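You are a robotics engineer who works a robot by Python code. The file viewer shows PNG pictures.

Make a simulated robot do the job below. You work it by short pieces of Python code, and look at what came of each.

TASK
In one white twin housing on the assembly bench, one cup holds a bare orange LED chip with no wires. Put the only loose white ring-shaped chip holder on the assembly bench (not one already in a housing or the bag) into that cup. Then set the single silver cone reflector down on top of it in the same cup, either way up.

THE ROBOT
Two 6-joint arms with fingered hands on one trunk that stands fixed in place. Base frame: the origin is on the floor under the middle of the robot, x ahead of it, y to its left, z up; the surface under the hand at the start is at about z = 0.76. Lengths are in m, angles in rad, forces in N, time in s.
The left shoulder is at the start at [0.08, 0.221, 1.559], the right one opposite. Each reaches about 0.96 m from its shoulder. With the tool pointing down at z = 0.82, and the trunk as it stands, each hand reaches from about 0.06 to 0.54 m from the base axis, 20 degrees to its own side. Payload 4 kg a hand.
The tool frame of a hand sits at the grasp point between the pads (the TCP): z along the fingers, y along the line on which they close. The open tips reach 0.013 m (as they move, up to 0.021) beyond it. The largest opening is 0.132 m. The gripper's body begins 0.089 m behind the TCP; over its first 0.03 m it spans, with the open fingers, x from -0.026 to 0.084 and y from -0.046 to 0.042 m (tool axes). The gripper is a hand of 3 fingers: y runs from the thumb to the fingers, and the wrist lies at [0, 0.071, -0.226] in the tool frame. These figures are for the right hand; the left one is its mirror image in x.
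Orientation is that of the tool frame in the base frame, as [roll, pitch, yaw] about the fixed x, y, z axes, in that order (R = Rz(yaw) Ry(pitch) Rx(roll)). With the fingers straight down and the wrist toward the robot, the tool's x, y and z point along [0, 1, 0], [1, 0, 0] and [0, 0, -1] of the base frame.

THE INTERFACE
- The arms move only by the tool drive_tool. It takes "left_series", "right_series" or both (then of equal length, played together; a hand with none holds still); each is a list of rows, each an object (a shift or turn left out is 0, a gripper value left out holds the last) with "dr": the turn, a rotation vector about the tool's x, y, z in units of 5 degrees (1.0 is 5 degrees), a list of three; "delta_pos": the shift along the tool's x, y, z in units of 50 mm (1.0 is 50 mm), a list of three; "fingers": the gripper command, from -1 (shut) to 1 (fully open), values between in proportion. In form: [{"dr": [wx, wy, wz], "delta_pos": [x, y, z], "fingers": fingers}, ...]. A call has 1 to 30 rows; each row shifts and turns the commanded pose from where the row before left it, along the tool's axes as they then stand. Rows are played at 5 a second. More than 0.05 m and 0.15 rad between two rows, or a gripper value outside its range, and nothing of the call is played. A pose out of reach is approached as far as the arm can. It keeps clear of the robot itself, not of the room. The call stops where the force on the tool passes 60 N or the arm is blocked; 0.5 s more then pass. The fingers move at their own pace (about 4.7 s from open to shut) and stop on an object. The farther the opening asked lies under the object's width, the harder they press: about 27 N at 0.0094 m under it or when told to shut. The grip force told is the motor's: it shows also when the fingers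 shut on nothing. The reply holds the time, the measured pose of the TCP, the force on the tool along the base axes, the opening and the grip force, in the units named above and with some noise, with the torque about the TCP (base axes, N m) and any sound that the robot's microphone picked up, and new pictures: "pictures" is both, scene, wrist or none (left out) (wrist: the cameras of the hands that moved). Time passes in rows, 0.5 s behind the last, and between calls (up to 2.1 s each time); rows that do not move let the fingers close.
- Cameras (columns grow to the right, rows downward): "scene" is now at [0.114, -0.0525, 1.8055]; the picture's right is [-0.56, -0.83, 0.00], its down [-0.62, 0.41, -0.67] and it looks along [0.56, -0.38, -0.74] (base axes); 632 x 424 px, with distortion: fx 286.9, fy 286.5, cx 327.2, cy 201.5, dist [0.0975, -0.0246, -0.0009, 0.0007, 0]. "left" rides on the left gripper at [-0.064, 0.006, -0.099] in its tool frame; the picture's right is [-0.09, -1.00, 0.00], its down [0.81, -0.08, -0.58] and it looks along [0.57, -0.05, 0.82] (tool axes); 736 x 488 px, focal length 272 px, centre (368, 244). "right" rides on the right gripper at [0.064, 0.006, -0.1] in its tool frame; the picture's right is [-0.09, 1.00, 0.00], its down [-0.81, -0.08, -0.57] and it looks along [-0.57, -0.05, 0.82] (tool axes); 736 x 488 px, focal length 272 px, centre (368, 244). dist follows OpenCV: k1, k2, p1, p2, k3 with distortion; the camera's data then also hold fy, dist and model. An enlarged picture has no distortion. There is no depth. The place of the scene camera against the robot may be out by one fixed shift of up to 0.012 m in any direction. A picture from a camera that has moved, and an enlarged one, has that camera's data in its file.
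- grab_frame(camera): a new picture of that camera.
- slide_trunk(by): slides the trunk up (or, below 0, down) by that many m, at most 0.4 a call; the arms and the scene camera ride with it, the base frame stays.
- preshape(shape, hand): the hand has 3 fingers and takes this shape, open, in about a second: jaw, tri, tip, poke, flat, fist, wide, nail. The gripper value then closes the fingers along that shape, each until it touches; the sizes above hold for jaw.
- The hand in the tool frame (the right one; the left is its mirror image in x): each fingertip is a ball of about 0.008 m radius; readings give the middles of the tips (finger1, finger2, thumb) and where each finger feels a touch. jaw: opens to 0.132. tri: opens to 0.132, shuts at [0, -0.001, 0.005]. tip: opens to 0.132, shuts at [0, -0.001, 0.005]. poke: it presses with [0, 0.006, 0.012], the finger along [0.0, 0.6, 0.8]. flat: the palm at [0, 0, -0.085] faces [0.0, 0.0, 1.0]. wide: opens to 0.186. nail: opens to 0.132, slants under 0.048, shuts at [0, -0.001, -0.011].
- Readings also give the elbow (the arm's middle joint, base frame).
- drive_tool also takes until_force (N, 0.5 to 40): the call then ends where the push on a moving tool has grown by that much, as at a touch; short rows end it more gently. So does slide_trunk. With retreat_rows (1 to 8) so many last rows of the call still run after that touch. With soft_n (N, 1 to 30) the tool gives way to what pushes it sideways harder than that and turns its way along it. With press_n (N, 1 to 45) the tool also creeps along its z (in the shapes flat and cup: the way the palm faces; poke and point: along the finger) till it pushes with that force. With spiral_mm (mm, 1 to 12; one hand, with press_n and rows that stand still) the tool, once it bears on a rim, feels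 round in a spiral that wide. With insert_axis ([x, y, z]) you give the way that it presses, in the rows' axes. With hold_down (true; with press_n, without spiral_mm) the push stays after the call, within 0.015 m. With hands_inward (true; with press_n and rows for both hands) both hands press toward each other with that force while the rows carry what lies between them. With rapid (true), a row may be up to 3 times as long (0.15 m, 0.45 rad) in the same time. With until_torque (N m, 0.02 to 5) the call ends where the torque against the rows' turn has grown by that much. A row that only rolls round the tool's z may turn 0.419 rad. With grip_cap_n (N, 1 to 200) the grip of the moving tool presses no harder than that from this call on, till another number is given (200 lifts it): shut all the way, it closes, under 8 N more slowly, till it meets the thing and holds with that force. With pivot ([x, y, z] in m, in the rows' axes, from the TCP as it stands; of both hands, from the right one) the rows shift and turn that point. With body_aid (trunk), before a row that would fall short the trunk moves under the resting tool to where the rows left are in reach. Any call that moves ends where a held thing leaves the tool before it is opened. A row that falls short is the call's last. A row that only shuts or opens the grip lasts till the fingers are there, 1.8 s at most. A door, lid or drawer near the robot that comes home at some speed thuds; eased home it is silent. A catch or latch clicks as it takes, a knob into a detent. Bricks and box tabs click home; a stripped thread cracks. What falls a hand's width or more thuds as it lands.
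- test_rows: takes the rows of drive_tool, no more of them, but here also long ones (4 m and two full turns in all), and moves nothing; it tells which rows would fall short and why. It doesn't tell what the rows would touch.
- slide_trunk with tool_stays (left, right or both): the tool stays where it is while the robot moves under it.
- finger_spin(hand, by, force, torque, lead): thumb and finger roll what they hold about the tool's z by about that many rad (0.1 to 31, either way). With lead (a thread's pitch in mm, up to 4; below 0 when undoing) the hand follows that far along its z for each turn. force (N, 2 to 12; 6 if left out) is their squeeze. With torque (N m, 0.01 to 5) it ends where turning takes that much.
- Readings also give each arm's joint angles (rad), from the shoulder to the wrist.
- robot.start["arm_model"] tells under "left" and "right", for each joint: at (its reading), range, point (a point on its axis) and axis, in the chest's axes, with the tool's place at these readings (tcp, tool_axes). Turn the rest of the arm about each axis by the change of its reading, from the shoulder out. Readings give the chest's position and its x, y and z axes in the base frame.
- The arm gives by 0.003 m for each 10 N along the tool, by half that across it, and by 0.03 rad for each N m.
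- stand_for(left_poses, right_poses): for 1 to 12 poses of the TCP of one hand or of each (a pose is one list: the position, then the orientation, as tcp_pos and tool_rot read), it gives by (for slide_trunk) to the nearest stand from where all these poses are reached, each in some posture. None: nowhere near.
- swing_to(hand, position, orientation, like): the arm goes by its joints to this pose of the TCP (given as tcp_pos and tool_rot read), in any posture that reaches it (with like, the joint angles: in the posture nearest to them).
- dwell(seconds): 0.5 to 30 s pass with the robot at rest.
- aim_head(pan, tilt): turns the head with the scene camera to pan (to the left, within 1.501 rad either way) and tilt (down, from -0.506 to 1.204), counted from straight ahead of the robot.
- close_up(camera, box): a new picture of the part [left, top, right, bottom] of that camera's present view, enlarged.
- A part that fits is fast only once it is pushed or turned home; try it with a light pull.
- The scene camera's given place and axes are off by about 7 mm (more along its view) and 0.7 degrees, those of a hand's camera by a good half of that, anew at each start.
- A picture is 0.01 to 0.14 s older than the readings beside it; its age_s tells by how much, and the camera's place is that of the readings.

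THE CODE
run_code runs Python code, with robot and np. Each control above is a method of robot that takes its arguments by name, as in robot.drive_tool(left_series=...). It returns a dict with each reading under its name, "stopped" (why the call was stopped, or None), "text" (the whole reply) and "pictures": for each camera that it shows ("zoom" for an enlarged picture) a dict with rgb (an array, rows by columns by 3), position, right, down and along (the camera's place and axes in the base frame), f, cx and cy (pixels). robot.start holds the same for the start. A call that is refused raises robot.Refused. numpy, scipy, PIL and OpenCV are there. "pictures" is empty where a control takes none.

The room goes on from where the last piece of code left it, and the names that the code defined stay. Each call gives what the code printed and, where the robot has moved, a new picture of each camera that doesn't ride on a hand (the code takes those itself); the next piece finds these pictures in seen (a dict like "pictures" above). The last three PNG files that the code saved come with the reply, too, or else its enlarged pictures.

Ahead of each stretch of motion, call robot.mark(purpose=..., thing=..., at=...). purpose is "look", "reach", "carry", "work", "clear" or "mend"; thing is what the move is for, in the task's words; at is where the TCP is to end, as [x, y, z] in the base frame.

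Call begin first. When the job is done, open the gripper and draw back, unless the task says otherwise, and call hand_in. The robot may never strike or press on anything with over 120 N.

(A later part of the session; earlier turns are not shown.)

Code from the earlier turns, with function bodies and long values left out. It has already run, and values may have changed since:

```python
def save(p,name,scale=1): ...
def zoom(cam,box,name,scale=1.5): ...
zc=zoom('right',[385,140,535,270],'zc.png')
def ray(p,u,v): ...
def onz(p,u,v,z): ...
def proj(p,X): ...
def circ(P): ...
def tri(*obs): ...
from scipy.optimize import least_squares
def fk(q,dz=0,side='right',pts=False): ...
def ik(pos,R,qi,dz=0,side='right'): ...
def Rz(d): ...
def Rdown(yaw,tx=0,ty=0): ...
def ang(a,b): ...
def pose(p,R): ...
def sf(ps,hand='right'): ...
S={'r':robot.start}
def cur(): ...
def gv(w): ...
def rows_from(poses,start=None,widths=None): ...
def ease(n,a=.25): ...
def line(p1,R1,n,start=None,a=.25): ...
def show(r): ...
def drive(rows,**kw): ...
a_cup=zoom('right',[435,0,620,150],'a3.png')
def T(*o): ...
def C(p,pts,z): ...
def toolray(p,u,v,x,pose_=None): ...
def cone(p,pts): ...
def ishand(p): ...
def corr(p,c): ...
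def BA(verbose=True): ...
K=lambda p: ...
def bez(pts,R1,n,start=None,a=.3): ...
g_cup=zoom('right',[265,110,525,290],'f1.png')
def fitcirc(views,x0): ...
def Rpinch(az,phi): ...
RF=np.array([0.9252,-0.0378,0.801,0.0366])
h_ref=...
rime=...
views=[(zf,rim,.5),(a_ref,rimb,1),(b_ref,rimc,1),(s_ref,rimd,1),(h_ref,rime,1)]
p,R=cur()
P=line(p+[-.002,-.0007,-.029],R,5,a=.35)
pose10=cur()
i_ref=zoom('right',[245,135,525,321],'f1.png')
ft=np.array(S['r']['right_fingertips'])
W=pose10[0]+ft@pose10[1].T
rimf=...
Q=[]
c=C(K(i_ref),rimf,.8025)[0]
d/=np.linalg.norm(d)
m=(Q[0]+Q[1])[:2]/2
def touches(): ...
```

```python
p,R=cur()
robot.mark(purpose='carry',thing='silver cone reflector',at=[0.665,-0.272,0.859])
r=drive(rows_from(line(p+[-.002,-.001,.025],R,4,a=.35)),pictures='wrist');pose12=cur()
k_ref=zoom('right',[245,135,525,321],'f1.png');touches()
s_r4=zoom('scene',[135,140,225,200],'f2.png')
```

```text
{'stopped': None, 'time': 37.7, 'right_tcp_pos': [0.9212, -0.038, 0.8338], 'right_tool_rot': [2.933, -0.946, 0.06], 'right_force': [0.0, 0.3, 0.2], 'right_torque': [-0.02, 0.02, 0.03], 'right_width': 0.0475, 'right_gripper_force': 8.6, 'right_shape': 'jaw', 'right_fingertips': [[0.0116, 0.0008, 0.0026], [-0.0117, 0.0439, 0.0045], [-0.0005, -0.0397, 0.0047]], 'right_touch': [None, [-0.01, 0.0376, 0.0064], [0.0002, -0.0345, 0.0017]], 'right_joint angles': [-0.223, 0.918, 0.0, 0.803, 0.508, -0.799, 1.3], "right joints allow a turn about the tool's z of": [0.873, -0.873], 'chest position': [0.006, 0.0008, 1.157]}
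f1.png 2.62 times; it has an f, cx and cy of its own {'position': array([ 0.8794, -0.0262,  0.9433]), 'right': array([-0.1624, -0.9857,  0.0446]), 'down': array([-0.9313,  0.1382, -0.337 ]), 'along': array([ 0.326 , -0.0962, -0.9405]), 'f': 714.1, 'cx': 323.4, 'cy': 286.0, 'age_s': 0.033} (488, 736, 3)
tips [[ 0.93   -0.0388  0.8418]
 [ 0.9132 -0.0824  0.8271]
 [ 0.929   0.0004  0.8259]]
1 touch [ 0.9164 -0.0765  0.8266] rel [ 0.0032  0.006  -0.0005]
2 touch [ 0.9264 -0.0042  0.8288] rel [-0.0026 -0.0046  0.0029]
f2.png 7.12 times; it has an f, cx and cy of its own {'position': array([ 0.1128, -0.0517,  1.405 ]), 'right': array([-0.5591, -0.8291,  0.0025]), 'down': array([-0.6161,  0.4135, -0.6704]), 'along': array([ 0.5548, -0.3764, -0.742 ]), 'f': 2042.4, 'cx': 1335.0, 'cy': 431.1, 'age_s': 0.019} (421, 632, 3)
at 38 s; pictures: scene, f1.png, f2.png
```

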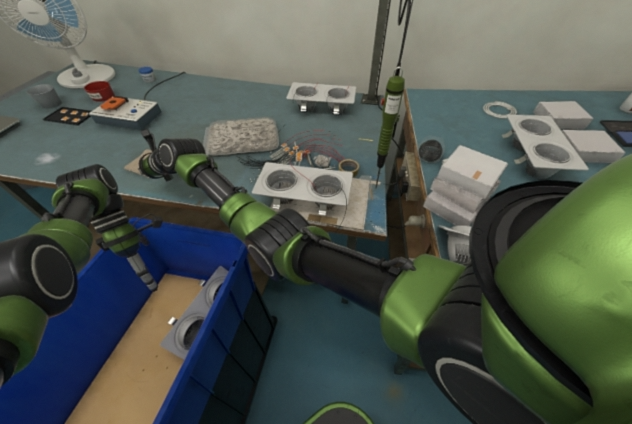

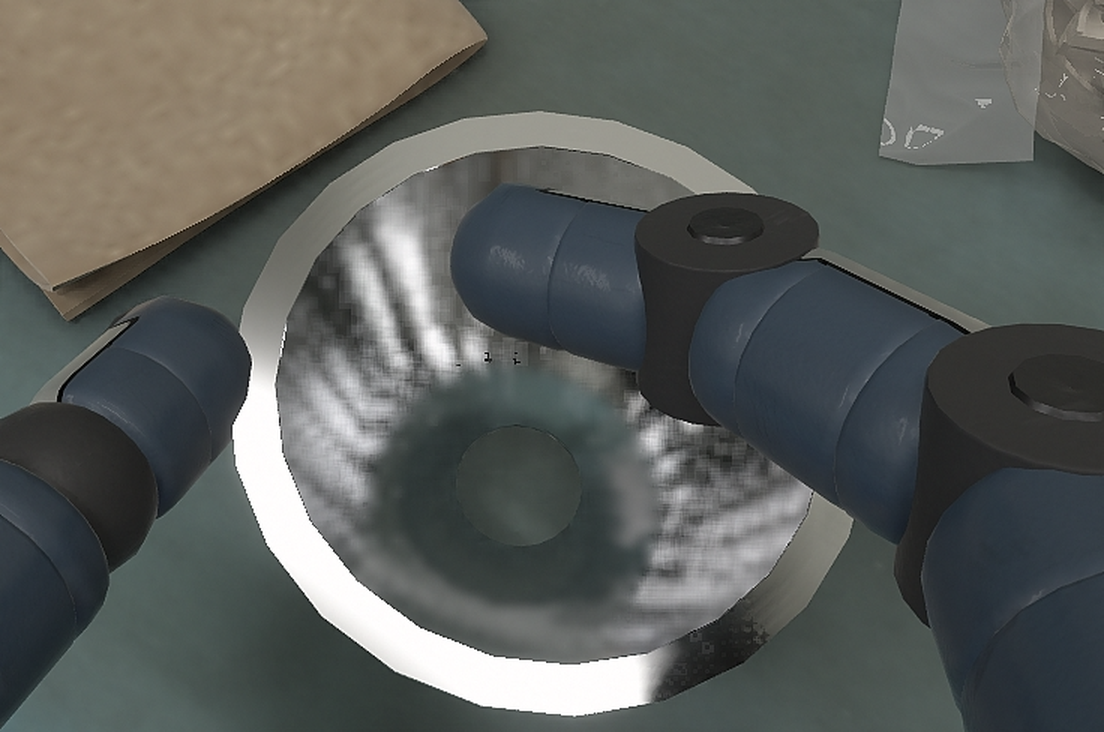

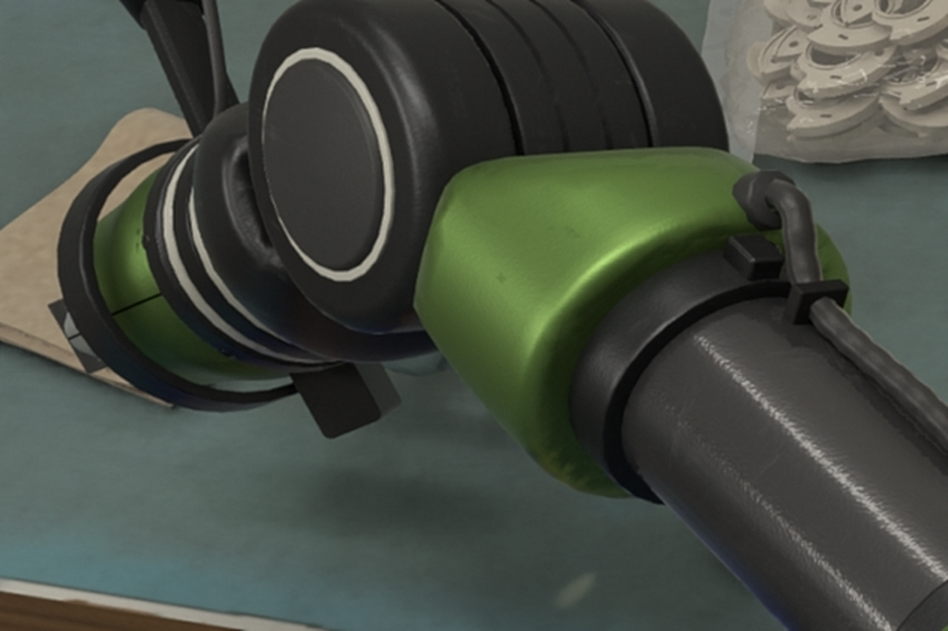

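```python
p,R=cur();t=np.array([0.665,-0.271,0.885])
P=bez([[p[0]-.01,p[1]-.01,.92],[.80,-.15,.94],[t[0],t[1],.95],t],R,20)
print(np.array([x[0] for x in P]))
rows=rows_from(P);tx=robot.test_rows(right_series=rows_from(P+[(t-[0,0,.03],R)]))['text'];print(tx)
if tx.startswith('every'):
    r=drive(rows,pictures='wrist');pr13=r['pictures']['right'];pose13=cur();save(pr13,'r13.png',1.5);touches()
    l_ref=zoom('right',[215,140,555,366],'f1.png')
    s_r5=zoom('scene',[235,140,335,206],'f2.png')
```

```text
[[ 0.9209 -0.0383  0.8358]
 [ 0.9199 -0.0393  0.8418]
 [ 0.9174 -0.0417  0.8512]
 [ 0.9122 -0.0466  0.8632]
 [ 0.9029 -0.0552  0.877 ]
 [ 0.888  -0.0689  0.8914]
 [ 0.868  -0.0872  0.9043]
 [ 0.8449 -0.1083  0.9145]
 [ 0.8196 -0.1313  0.9222]
 [ 0.7932 -0.1553  0.9274]
 [ 0.7665 -0.1795  0.9302]
 [ 0.7407 -0.2028  0.9303]
 [ 0.7168 -0.2243  0.9278]
 [ 0.6961 -0.243   0.9224]
 [ 0.6809 -0.2567  0.9145]
 [ 0.6718 -0.2649  0.9059]
 [ 0.6672 -0.269   0.8977]
 [ 0.6655 -0.2706  0.8909]
 [ 0.665  -0.271   0.8865]
 [ 0.665  -0.271   0.885 ]]
every row is in reach
right fingertips at the last pose, as now bent (base frame): [[0.676, -0.273, 0.863], [0.659, -0.318, 0.847], [0.674, -0.234, 0.847]]
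{'stopped': None, 'time': 42.7, 'right_tcp_pos': [0.666, -0.2732, 0.885], 'right_tool_rot': [2.933, -0.946, 0.06], 'right_force': [0.1, -0.4, -0.6], 'right_torque': [0.01, -0.01, 0.0], 'right_width': 0.0474, 'right_gripper_force': 8.0, 'right_shape': 'jaw', 'right_fingertips': [[0.0116, 0.0008, 0.0026], [-0.0117, 0.0439, 0.0045], [-0.0005, -0.0397, 0.0047]], 'right_touch': [None, [-0.0101, 0.0384, 0.0063], [0.0007, -0.0338, 0.002]], 'right_joint angles': [0.216, 0.271, 0.0, 2.098, 0.707, -1.546, 1.339], "right joints allow a turn about the tool's z of": [1.396, -0.698], 'chest position': [0.0042, -0.0009, 1.1573]}
tips [[ 0.6748 -0.274   0.893 ]
 [ 0.658  -0.3176  0.8783]
 [ 0.6738 -0.2348  0.8771]]
1 touch [ 0.661  -0.3124  0.8779] rel [ 0.003   0.0052 -0.0004]
2 touch [ 0.6717 -0.2401  0.8803] rel [-0.0021 -0.0053  0.0032]
f1.png 2.16 times; it has an f, cx and cy of its own {'position': array([ 0.6246, -0.2608,  0.9955]), 'right': array([-0.1602, -0.9861,  0.0447]), 'down': array([-0.931 ,  0.1359, -0.3388]), 'along': array([ 0.328 , -0.0959, -0.9398]), 'f': 587.7, 'cx': 331.3, 'cy': 224.6, 'age_s': 0.042} (488, 736, 3)
f2.png 6.37 times; it has an f, cx and cy of its own {'position': array([ 0.1116, -0.0526,  1.4051]), 'right': array([-0.5591, -0.8291,  0.0015]), 'down': array([-0.6155,  0.4139, -0.6707]), 'along': array([ 0.5554, -0.3759, -0.7418]), 'f': 1827.6, 'cx': 582.0, 'cy': 391.5, 'age_s': 0.028} (421, 632, 3)
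at 43 s; pictures: scene, r13.png, f1.png, f2.png
```

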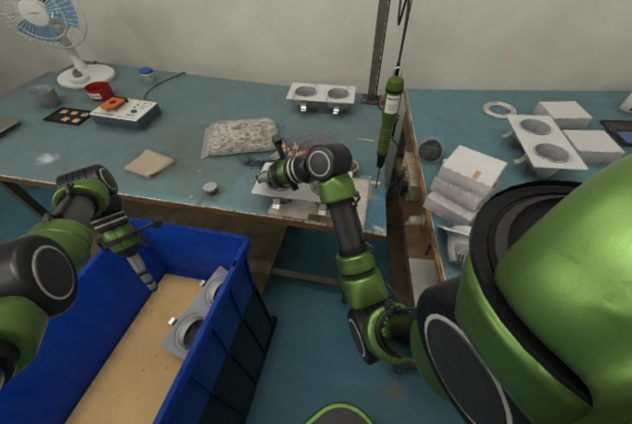

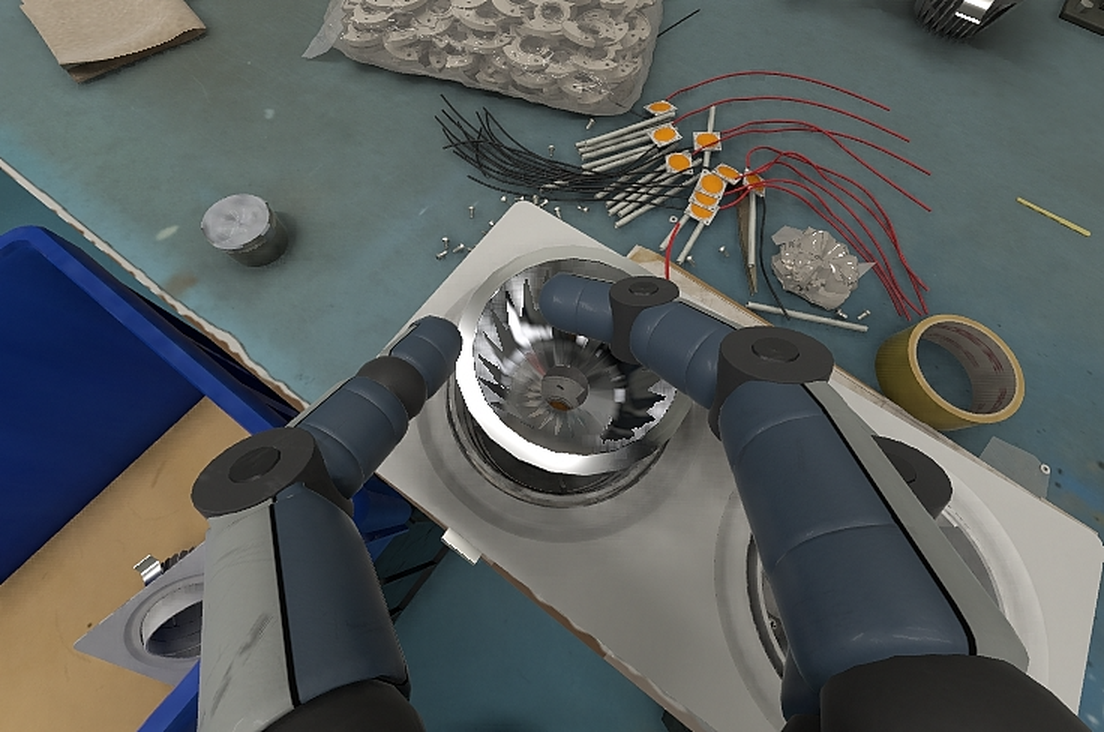

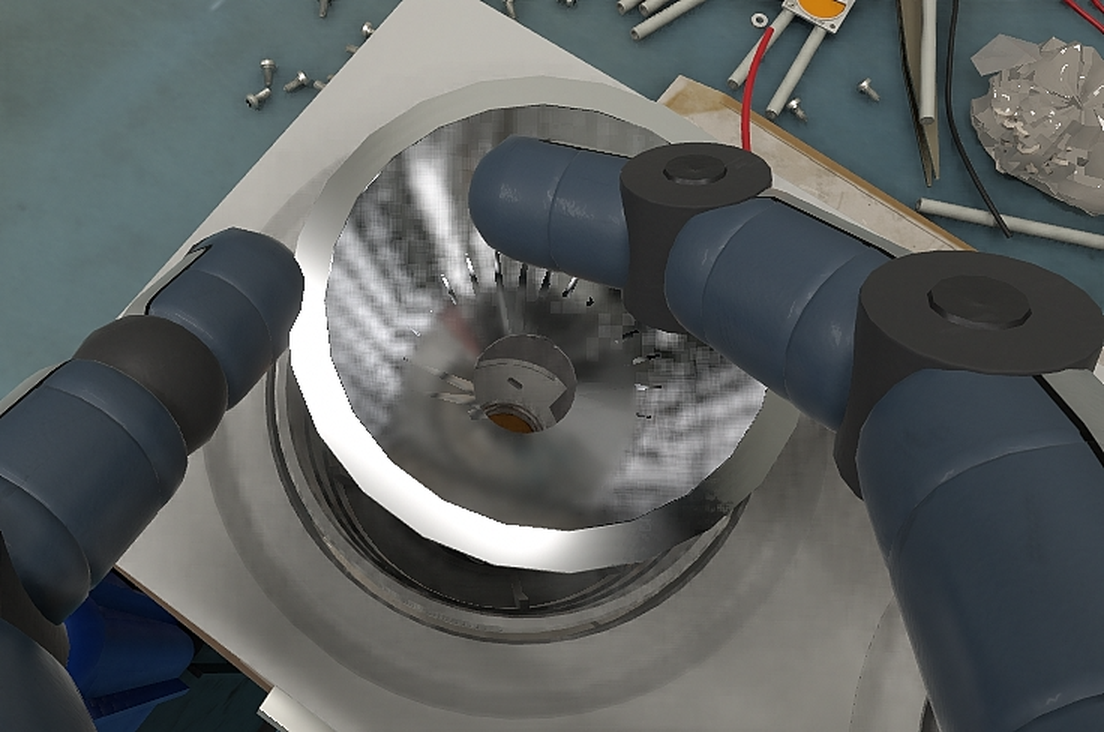

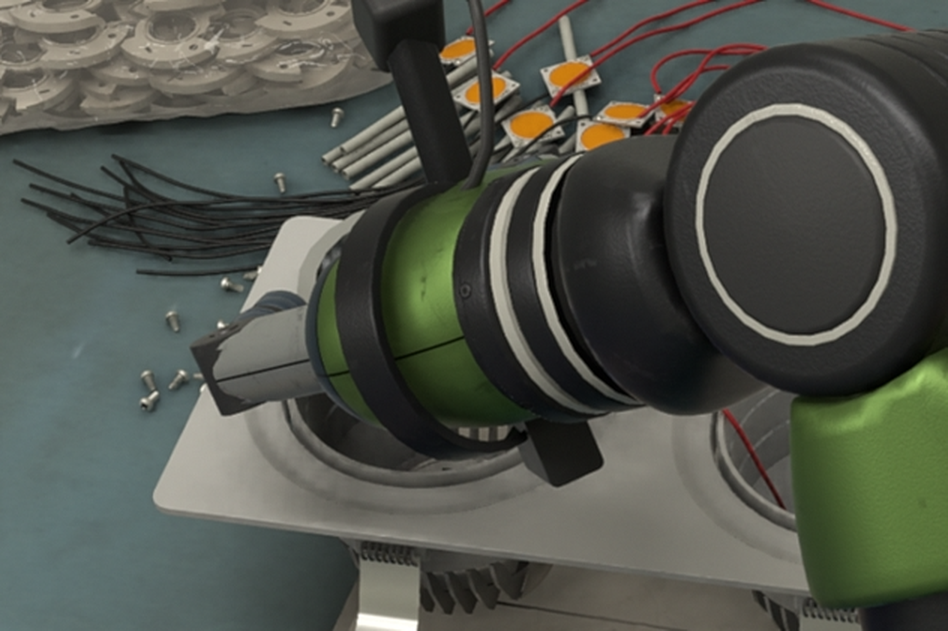

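```python
gap1=[(241,410),(255,330),(300,250),(380,180),(480,122),(600,95),(700,105),(790,150),(845,220),(865,310),(850,400),(795,495),(700,578),(600,622),(500,638),(400,622),(320,578),(262,500)]
gap2=[(92,370),(103,290),(140,200),(210,115),(290,60),(400,15),(520,2),(640,18),(750,62),(830,122),(890,200),(917,275),(100,455)]
gap3=[(266,400),(272,460),(297,520),(340,573),(400,617),(460,638),(520,644),(590,635),(660,603),(715,555),(742,512)]
gap4=[(184,10),(186,110),(205,215),(255,310),(320,372),(400,411),(480,418),(570,404),(670,360),(780,270),(870,160),(930,50)]
G=fitcirc([(zc,gap1,1),(g_cup,gap2,1),(a_cup,gap4,1)],[.667,-.2745,.838,.045]);print('gap',G)
def fixr(p,pts,z,r,c0):
    X=np.array([onz(K(p),u/1.5,v/1.5,z)[:2] for u,v in pts]);return least_squares(lambda c:np.linalg.norm(X-c,axis=1)-r,c0).x
print('cup now',C(K(l_ref),gap3,G[2]),fixr(l_ref,gap3,G[2],G[3],G[:2]))
fl2=[(290,352),(314,424),(361,490),(425,537),(497,566),(571,573),(643,560),(707,530),(757,488),(791,432),(297,245),(321,185),(362,141),(414,107),(473,85),(540,76),(603,84),(660,104)]
for z in (.878,.880,.882): print(z,C(K(l_ref),fl2,z))
print('hole',C(K(l_ref),[(473,383),(488,349),(525,334),(562,349),(577,384),(562,419),(525,433),(488,419)],.8385))
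print('slot',onz(K(l_ref),515/1.5,383/1.5,.786),onz(K(g_cup),414/1.5,201/1.5,.786),T((K(l_ref),515,383),(K(g_cup),414,201)))
```

```text
gap [ 0.667  -0.2749  0.8397  0.0452]
cup now (array([ 0.6682, -0.2735]), np.float64(0.0455), np.float64(0.00015)) [ 0.6679 -0.2734]
0.878 (array([ 0.6683, -0.2757]), np.float64(0.0373), np.float64(0.00019))
0.88 (array([ 0.6676, -0.2753]), np.float64(0.0366), np.float64(0.00018))
0.882 (array([ 0.6668, -0.275 ]), np.float64(0.036), np.float64(0.00018))
hole (array([ 0.6679, -0.2748]), np.float64(0.0095), np.float64(0.0001))
slot [ 0.6829 -0.279   0.786 ] [ 0.6816 -0.2797  0.786 ] (array([ 0.6822, -0.2794,  0.7866]), [0.0007, 0.0007])
at 43 s; pictures: none, as the robot has not moved
```

```python
p,R=cur()
r=drive(rows_from(bez([p+[.0004,.0012,-.012],p+[.0004,.0012,-.0250]],R,6)),until_force=2,pictures='wrist');pose14=cur();touches()
m_ref=zoom('right',[215,140,555,366],'f1.png')
```

```text
{'stopped': None, 'time': 44.4, 'right_tcp_pos': [0.6675, -0.2713, 0.8601], 'right_tool_rot': [2.933, -0.946, 0.06], 'right_force': [0.9, 0.2, -0.2], 'right_torque': [0.03, 0.0, -0.03], 'right_width': 0.0474, 'right_gripper_force': 7.4, 'right_shape': 'jaw', 'right_fingertips': [[0.0116, 0.0008, 0.0026], [-0.0117, 0.0439, 0.0045], [-0.0005, -0.0397, 0.0047]], 'right_touch': [None, [-0.0095, 0.0383, 0.0063], [0.0001, -0.0337, 0.0021]], 'right_joint angles': [0.211, 0.229, 0.0, 2.066, 0.705, -1.491, 1.295], "right joints allow a turn about the tool's z of": [1.396, -0.873], 'chest position': [0.0042, -0.0009, 1.1573]}
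tips [[ 0.6763 -0.2721  0.8681]
 [ 0.6595 -0.3157  0.8534]
 [ 0.6753 -0.2329  0.8522]]
1 touch [ 0.6628 -0.3104  0.8534] rel [0.0033 0.0053 0.0001]
2 touch [ 0.6729 -0.2384  0.8549] rel [-0.0024 -0.0055  0.0027]
f1.png 2.16 times; it has an f, cx and cy of its own {'position': array([ 0.6232, -0.2586,  0.9694]), 'right': array([-0.1605, -0.986 ,  0.0444]), 'down': array([-0.9307,  0.1361, -0.3395]), 'along': array([ 0.3287, -0.0958, -0.9396]), 'f': 587.7, 'cx': 331.3, 'cy': 224.6, 'age_s': 0.025} (488, 736, 3)
at 44 s; pictures: scene, f1.png
```

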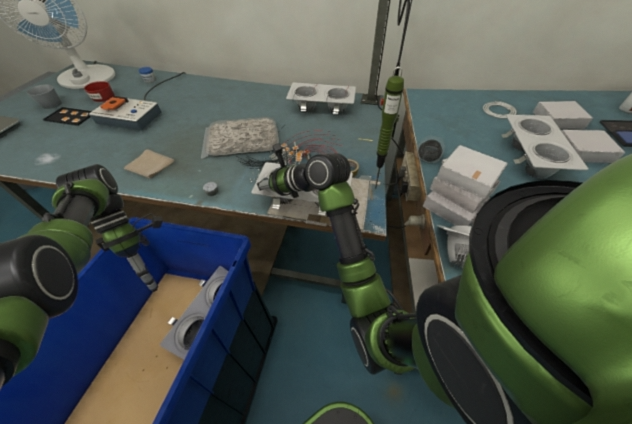

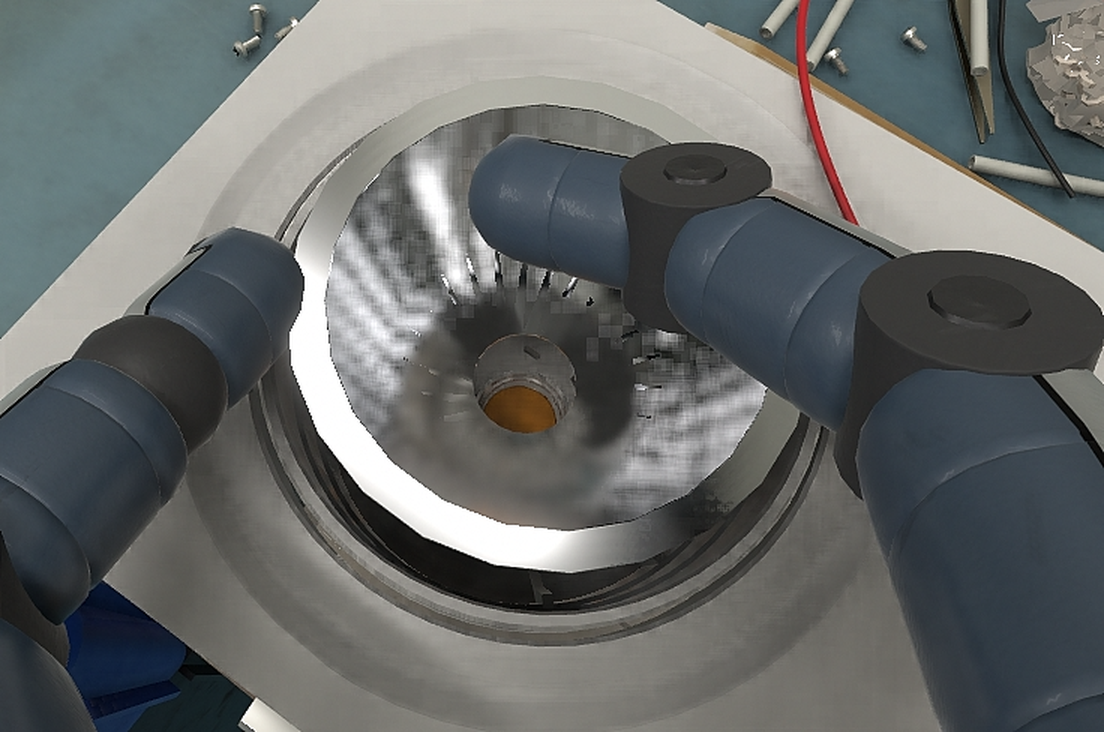

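```python
gap5=[(249,400),(266,470),(305,535),(365,592),(440,630),(510,645),(580,645),(660,626),(735,583),(790,523),(822,460),(278,232),(310,184),(352,143)]
print('cup',C(K(m_ref),gap5,G[2]),fixr(m_ref,gap5,G[2],G[3],G[:2]))
zf_=K(m_ref)['position'][2]-(K(l_ref)['position'][2]-.880)
print('flange',zf_,C(K(m_ref),fl2,zf_))
```

```text
cup (array([ 0.6659, -0.273 ]), np.float64(0.0452), np.float64(0.00021)) [ 0.6659 -0.273 ]
flange 0.8539010289347434 (array([ 0.6663, -0.2731]), np.float64(0.0366), np.float64(0.00019))
at 44 s; pictures: none, as the robot has not moved
```

```python
p,R=cur()
robot.mark(purpose='clear',thing='silver cone reflector',at=[float(x) for x in p])
r=drive([{'fingers':gv(.092)},{}],pictures='wrist');pose15=cur();touches()
n_ref=zoom('right',[215,140,555,366],'f1.png');print([l for l in r['text'].splitlines() if not l.startswith(('left','right_'))])
```

```text
{'stopped': None, 'time': 46.1, 'right_tcp_pos': [0.6675, -0.2713, 0.86], 'right_tool_rot': [2.933, -0.946, 0.06], 'right_force': [0.1, 0.2, -0.7], 'right_mean force': [0.14, -0.13, -0.07], 'right_torque': [-0.02, -0.02, 0.03], 'right_width': 0.0923, 'right_gripper_force': 0.1, 'right_shape': 'jaw', 'right_fingertips': [[0.0125, 0.0523, 0.005], [-0.0121, 0.0548, 0.0053], [0.0003, -0.0547, 0.0037]], 'right_joint angles': [0.211, 0.229, 0.0, 2.066, 0.705, -1.491, 1.295], "right joints allow a turn about the tool's z of": [1.396, -0.873], 'chest position': [0.0041, -0.0009, 1.1573]}
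tips [[ 0.6731 -0.3233  0.8736]
 [ 0.6587 -0.3266  0.8538]
 [ 0.6766 -0.2179  0.8515]]
f1.png 2.16 times; it has an f, cx and cy of its own {'position': array([ 0.6232, -0.2586,  0.9693]), 'right': array([-0.1604, -0.986 ,  0.0446]), 'down': array([-0.9307,  0.136 , -0.3395]), 'along': array([ 0.3287, -0.0959, -0.9396]), 'f': 587.7, 'cx': 331.3, 'cy': 224.6, 'age_s': 0.045} (488, 736, 3)
['time: 46.1', "right joints allow a turn about the tool's z of: [1.396, -0.873]", 'trunk travel left (down, up): [-0.411, 0.429]', 'chest position: [0.0041, -0.0009, 1.1573]', 'chest axes: [[1.0, 0.0, -0.0034], [0.0, 1.0, 0.0005], [0.0034, -0.0005, 1.0]]', 'head pan, tilt: [-0.593, 0.833]']
at 46 s; pictures: scene, f1.png
```

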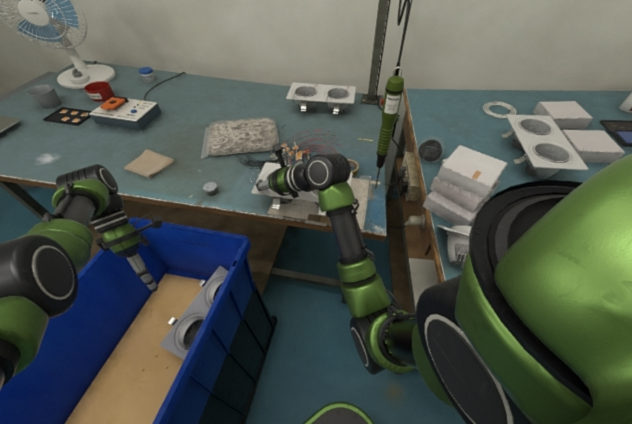

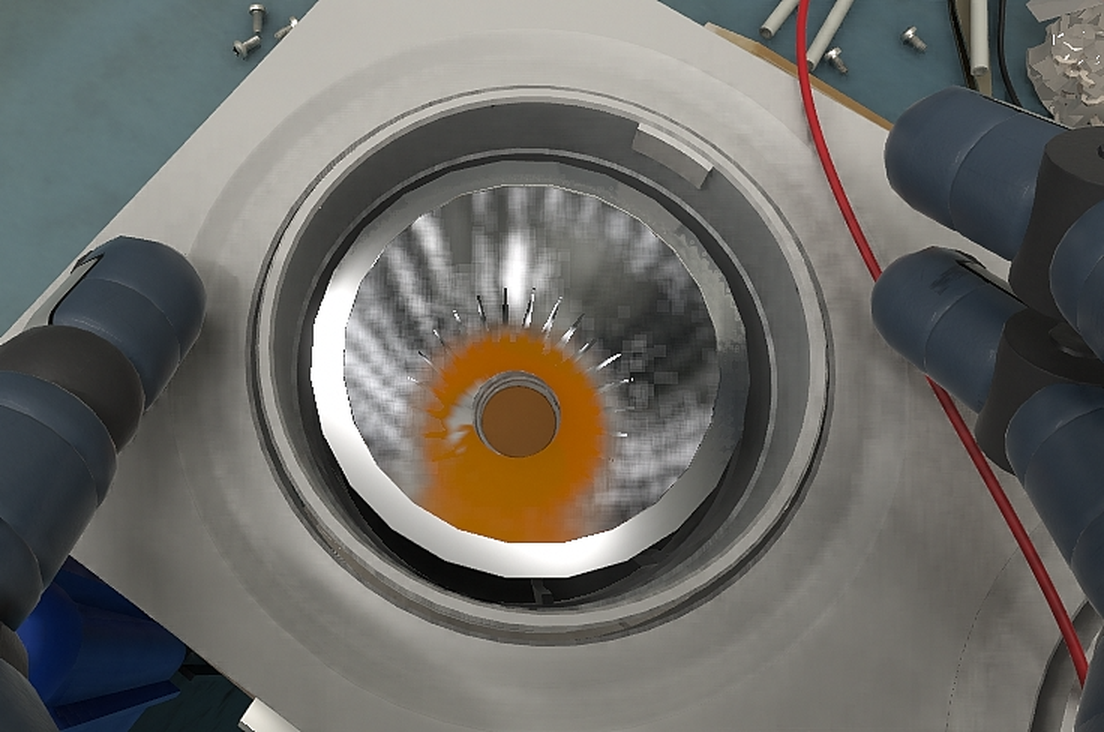

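```python
fl3=[(310,372),(317,315),(336,262),(368,222),(412,188),(465,167),(520,161),(577,167),(630,185),(678,219),(715,263),(740,318),(750,373),(742,435),(715,492),(675,537),(620,567),(557,578),(495,576),(433,557),(381,523),(340,478),(317,425)]
for z in (.826,.828,.830,.832): print(z,C(K(n_ref),fl3,z))
print('hole',C(K(n_ref),[(474,415),(487,384),(518,371),(549,384),(562,415),(549,446),(518,458),(487,446)],.787))
p,R=cur();t=p+[-.02,0,.11]
robot.mark(purpose='clear',thing='silver cone reflector',at=[float(x) for x in t])
rows=rows_from(bez([p+[0,0,.06],t],R,8),widths=[None]*2+[.132]*6);tx=robot.test_rows(right_series=rows)['text'];print(tx)
if tx.startswith('every'):
    r=drive(rows,pictures='wrist');save(r['pictures']['right'],'r16.png',1.5)
    o_ref=zoom('right',[290,235,460,348],'f1.png')
    s_end=zoom('scene',[190,140,370,240],'f2.png')
```

```text
0.826 (array([ 0.6677, -0.2728]), np.float64(0.0373), np.float64(0.00022))
0.828 (array([ 0.6671, -0.2725]), np.float64(0.0367), np.float64(0.00022))
0.83 (array([ 0.6665, -0.2723]), np.float64(0.0362), np.float64(0.00021))
0.832 (array([ 0.6658, -0.272 ]), np.float64(0.0357), np.float64(0.00021))
hole (array([ 0.6672, -0.2732]), np.float64(0.0094), np.float64(9e-05))
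every row is in reach
right fingertips at the last pose, as now bent (base frame): [[0.652, -0.325, 0.983], [0.638, -0.328, 0.964], [0.656, -0.218, 0.961]]
{'stopped': None, 'time': 48.3, 'right_tcp_pos': [0.6477, -0.2713, 0.9698], 'right_tool_rot': [2.933, -0.946, 0.06], 'right_force': [-0.1, -0.3, 0.4], 'right_torque': [0.01, 0.01, -0.03], 'right_width': 0.1322, 'right_gripper_force': 0.1, 'right_shape': 'jaw', 'right_fingertips': [[0.0122, 0.0739, 0.0066], [-0.0122, 0.0733, 0.0043], [-0.0004, -0.0751, 0.0036]], 'right_joint angles': [0.223, 0.41, 0.0, 2.224, 0.726, -1.752, 1.511], "right joints allow a turn about the tool's z of": [1.396, -0.349], 'chest position': [0.0043, -0.001, 1.1573]}
f1.png 4.32 times; it has an f, cx and cy of its own {'position': array([ 0.6041, -0.26  ,  1.0799]), 'right': array([-0.1621, -0.9857,  0.0445]), 'down': array([-0.931 ,  0.1379, -0.3378]), 'along': array([ 0.3269, -0.0962, -0.9402]), 'f': 1175.4, 'cx': 337.8, 'cy': 38.9, 'age_s': 0.035} (488, 736, 3)
f2.png 3.56 times; it has an f, cx and cy of its own {'position': array([ 0.1117, -0.0526,  1.405 ]), 'right': array([-0.5591, -0.8291,  0.0015]), 'down': array([-0.6156,  0.414 , -0.6706]), 'along': array([ 0.5554, -0.3759, -0.7418]), 'f': 1022.6, 'cx': 479.6, 'cy': 251.1, 'age_s': 0.021} (421, 632, 3)
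at 48 s; pictures: scene, r16.png, f1.png, f2.png
```

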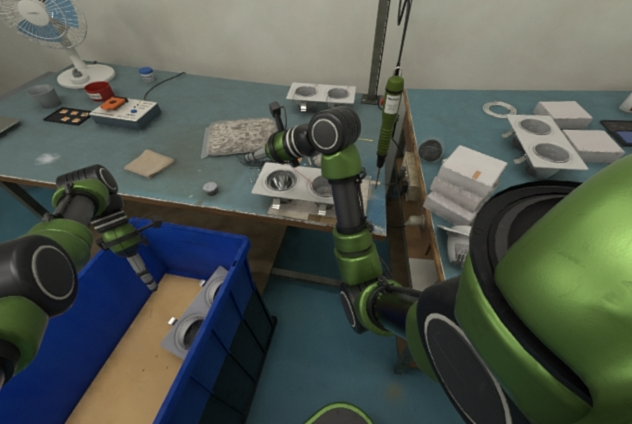

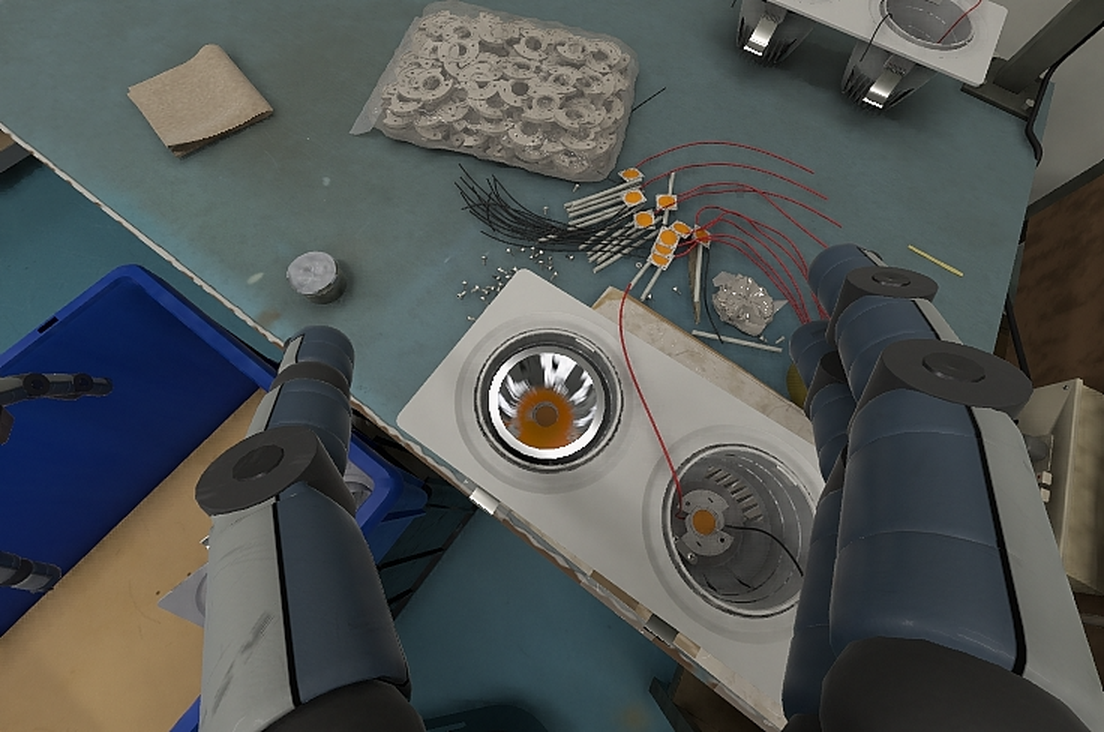

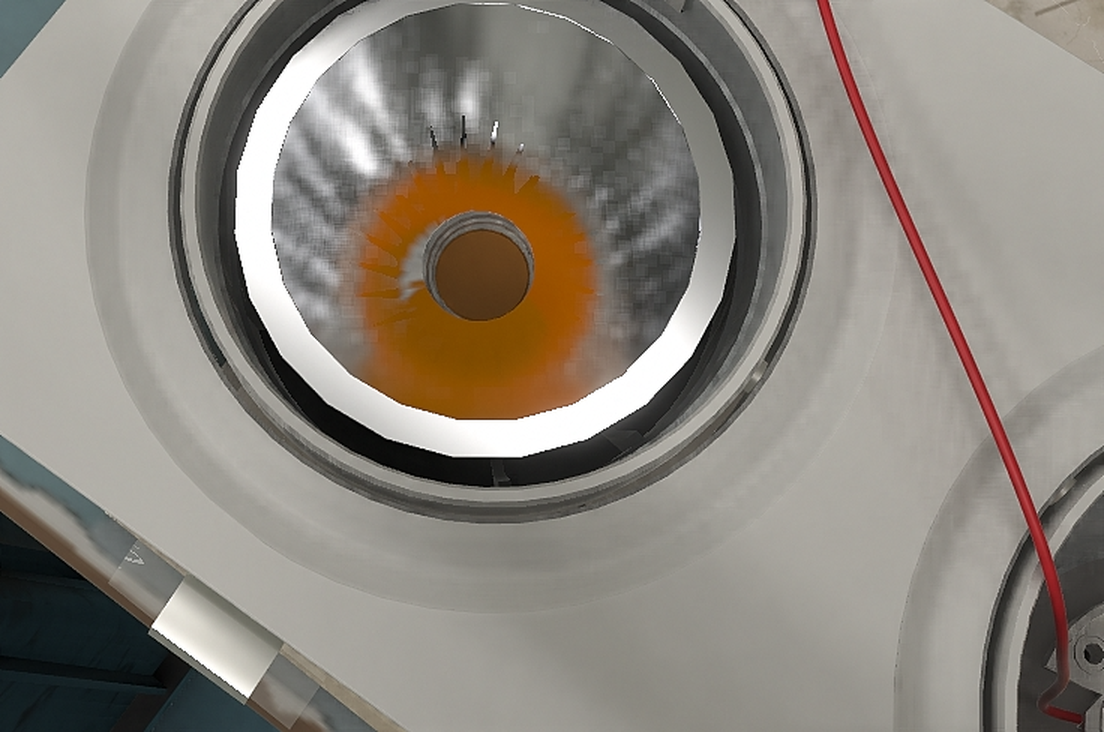

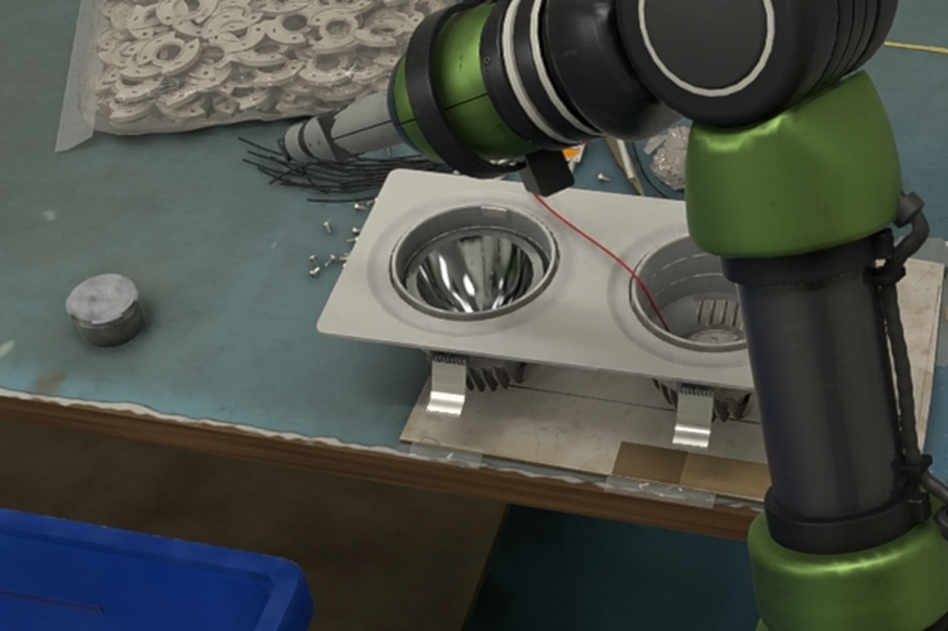

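Request:
hand_in()

```text
Handed in.
```

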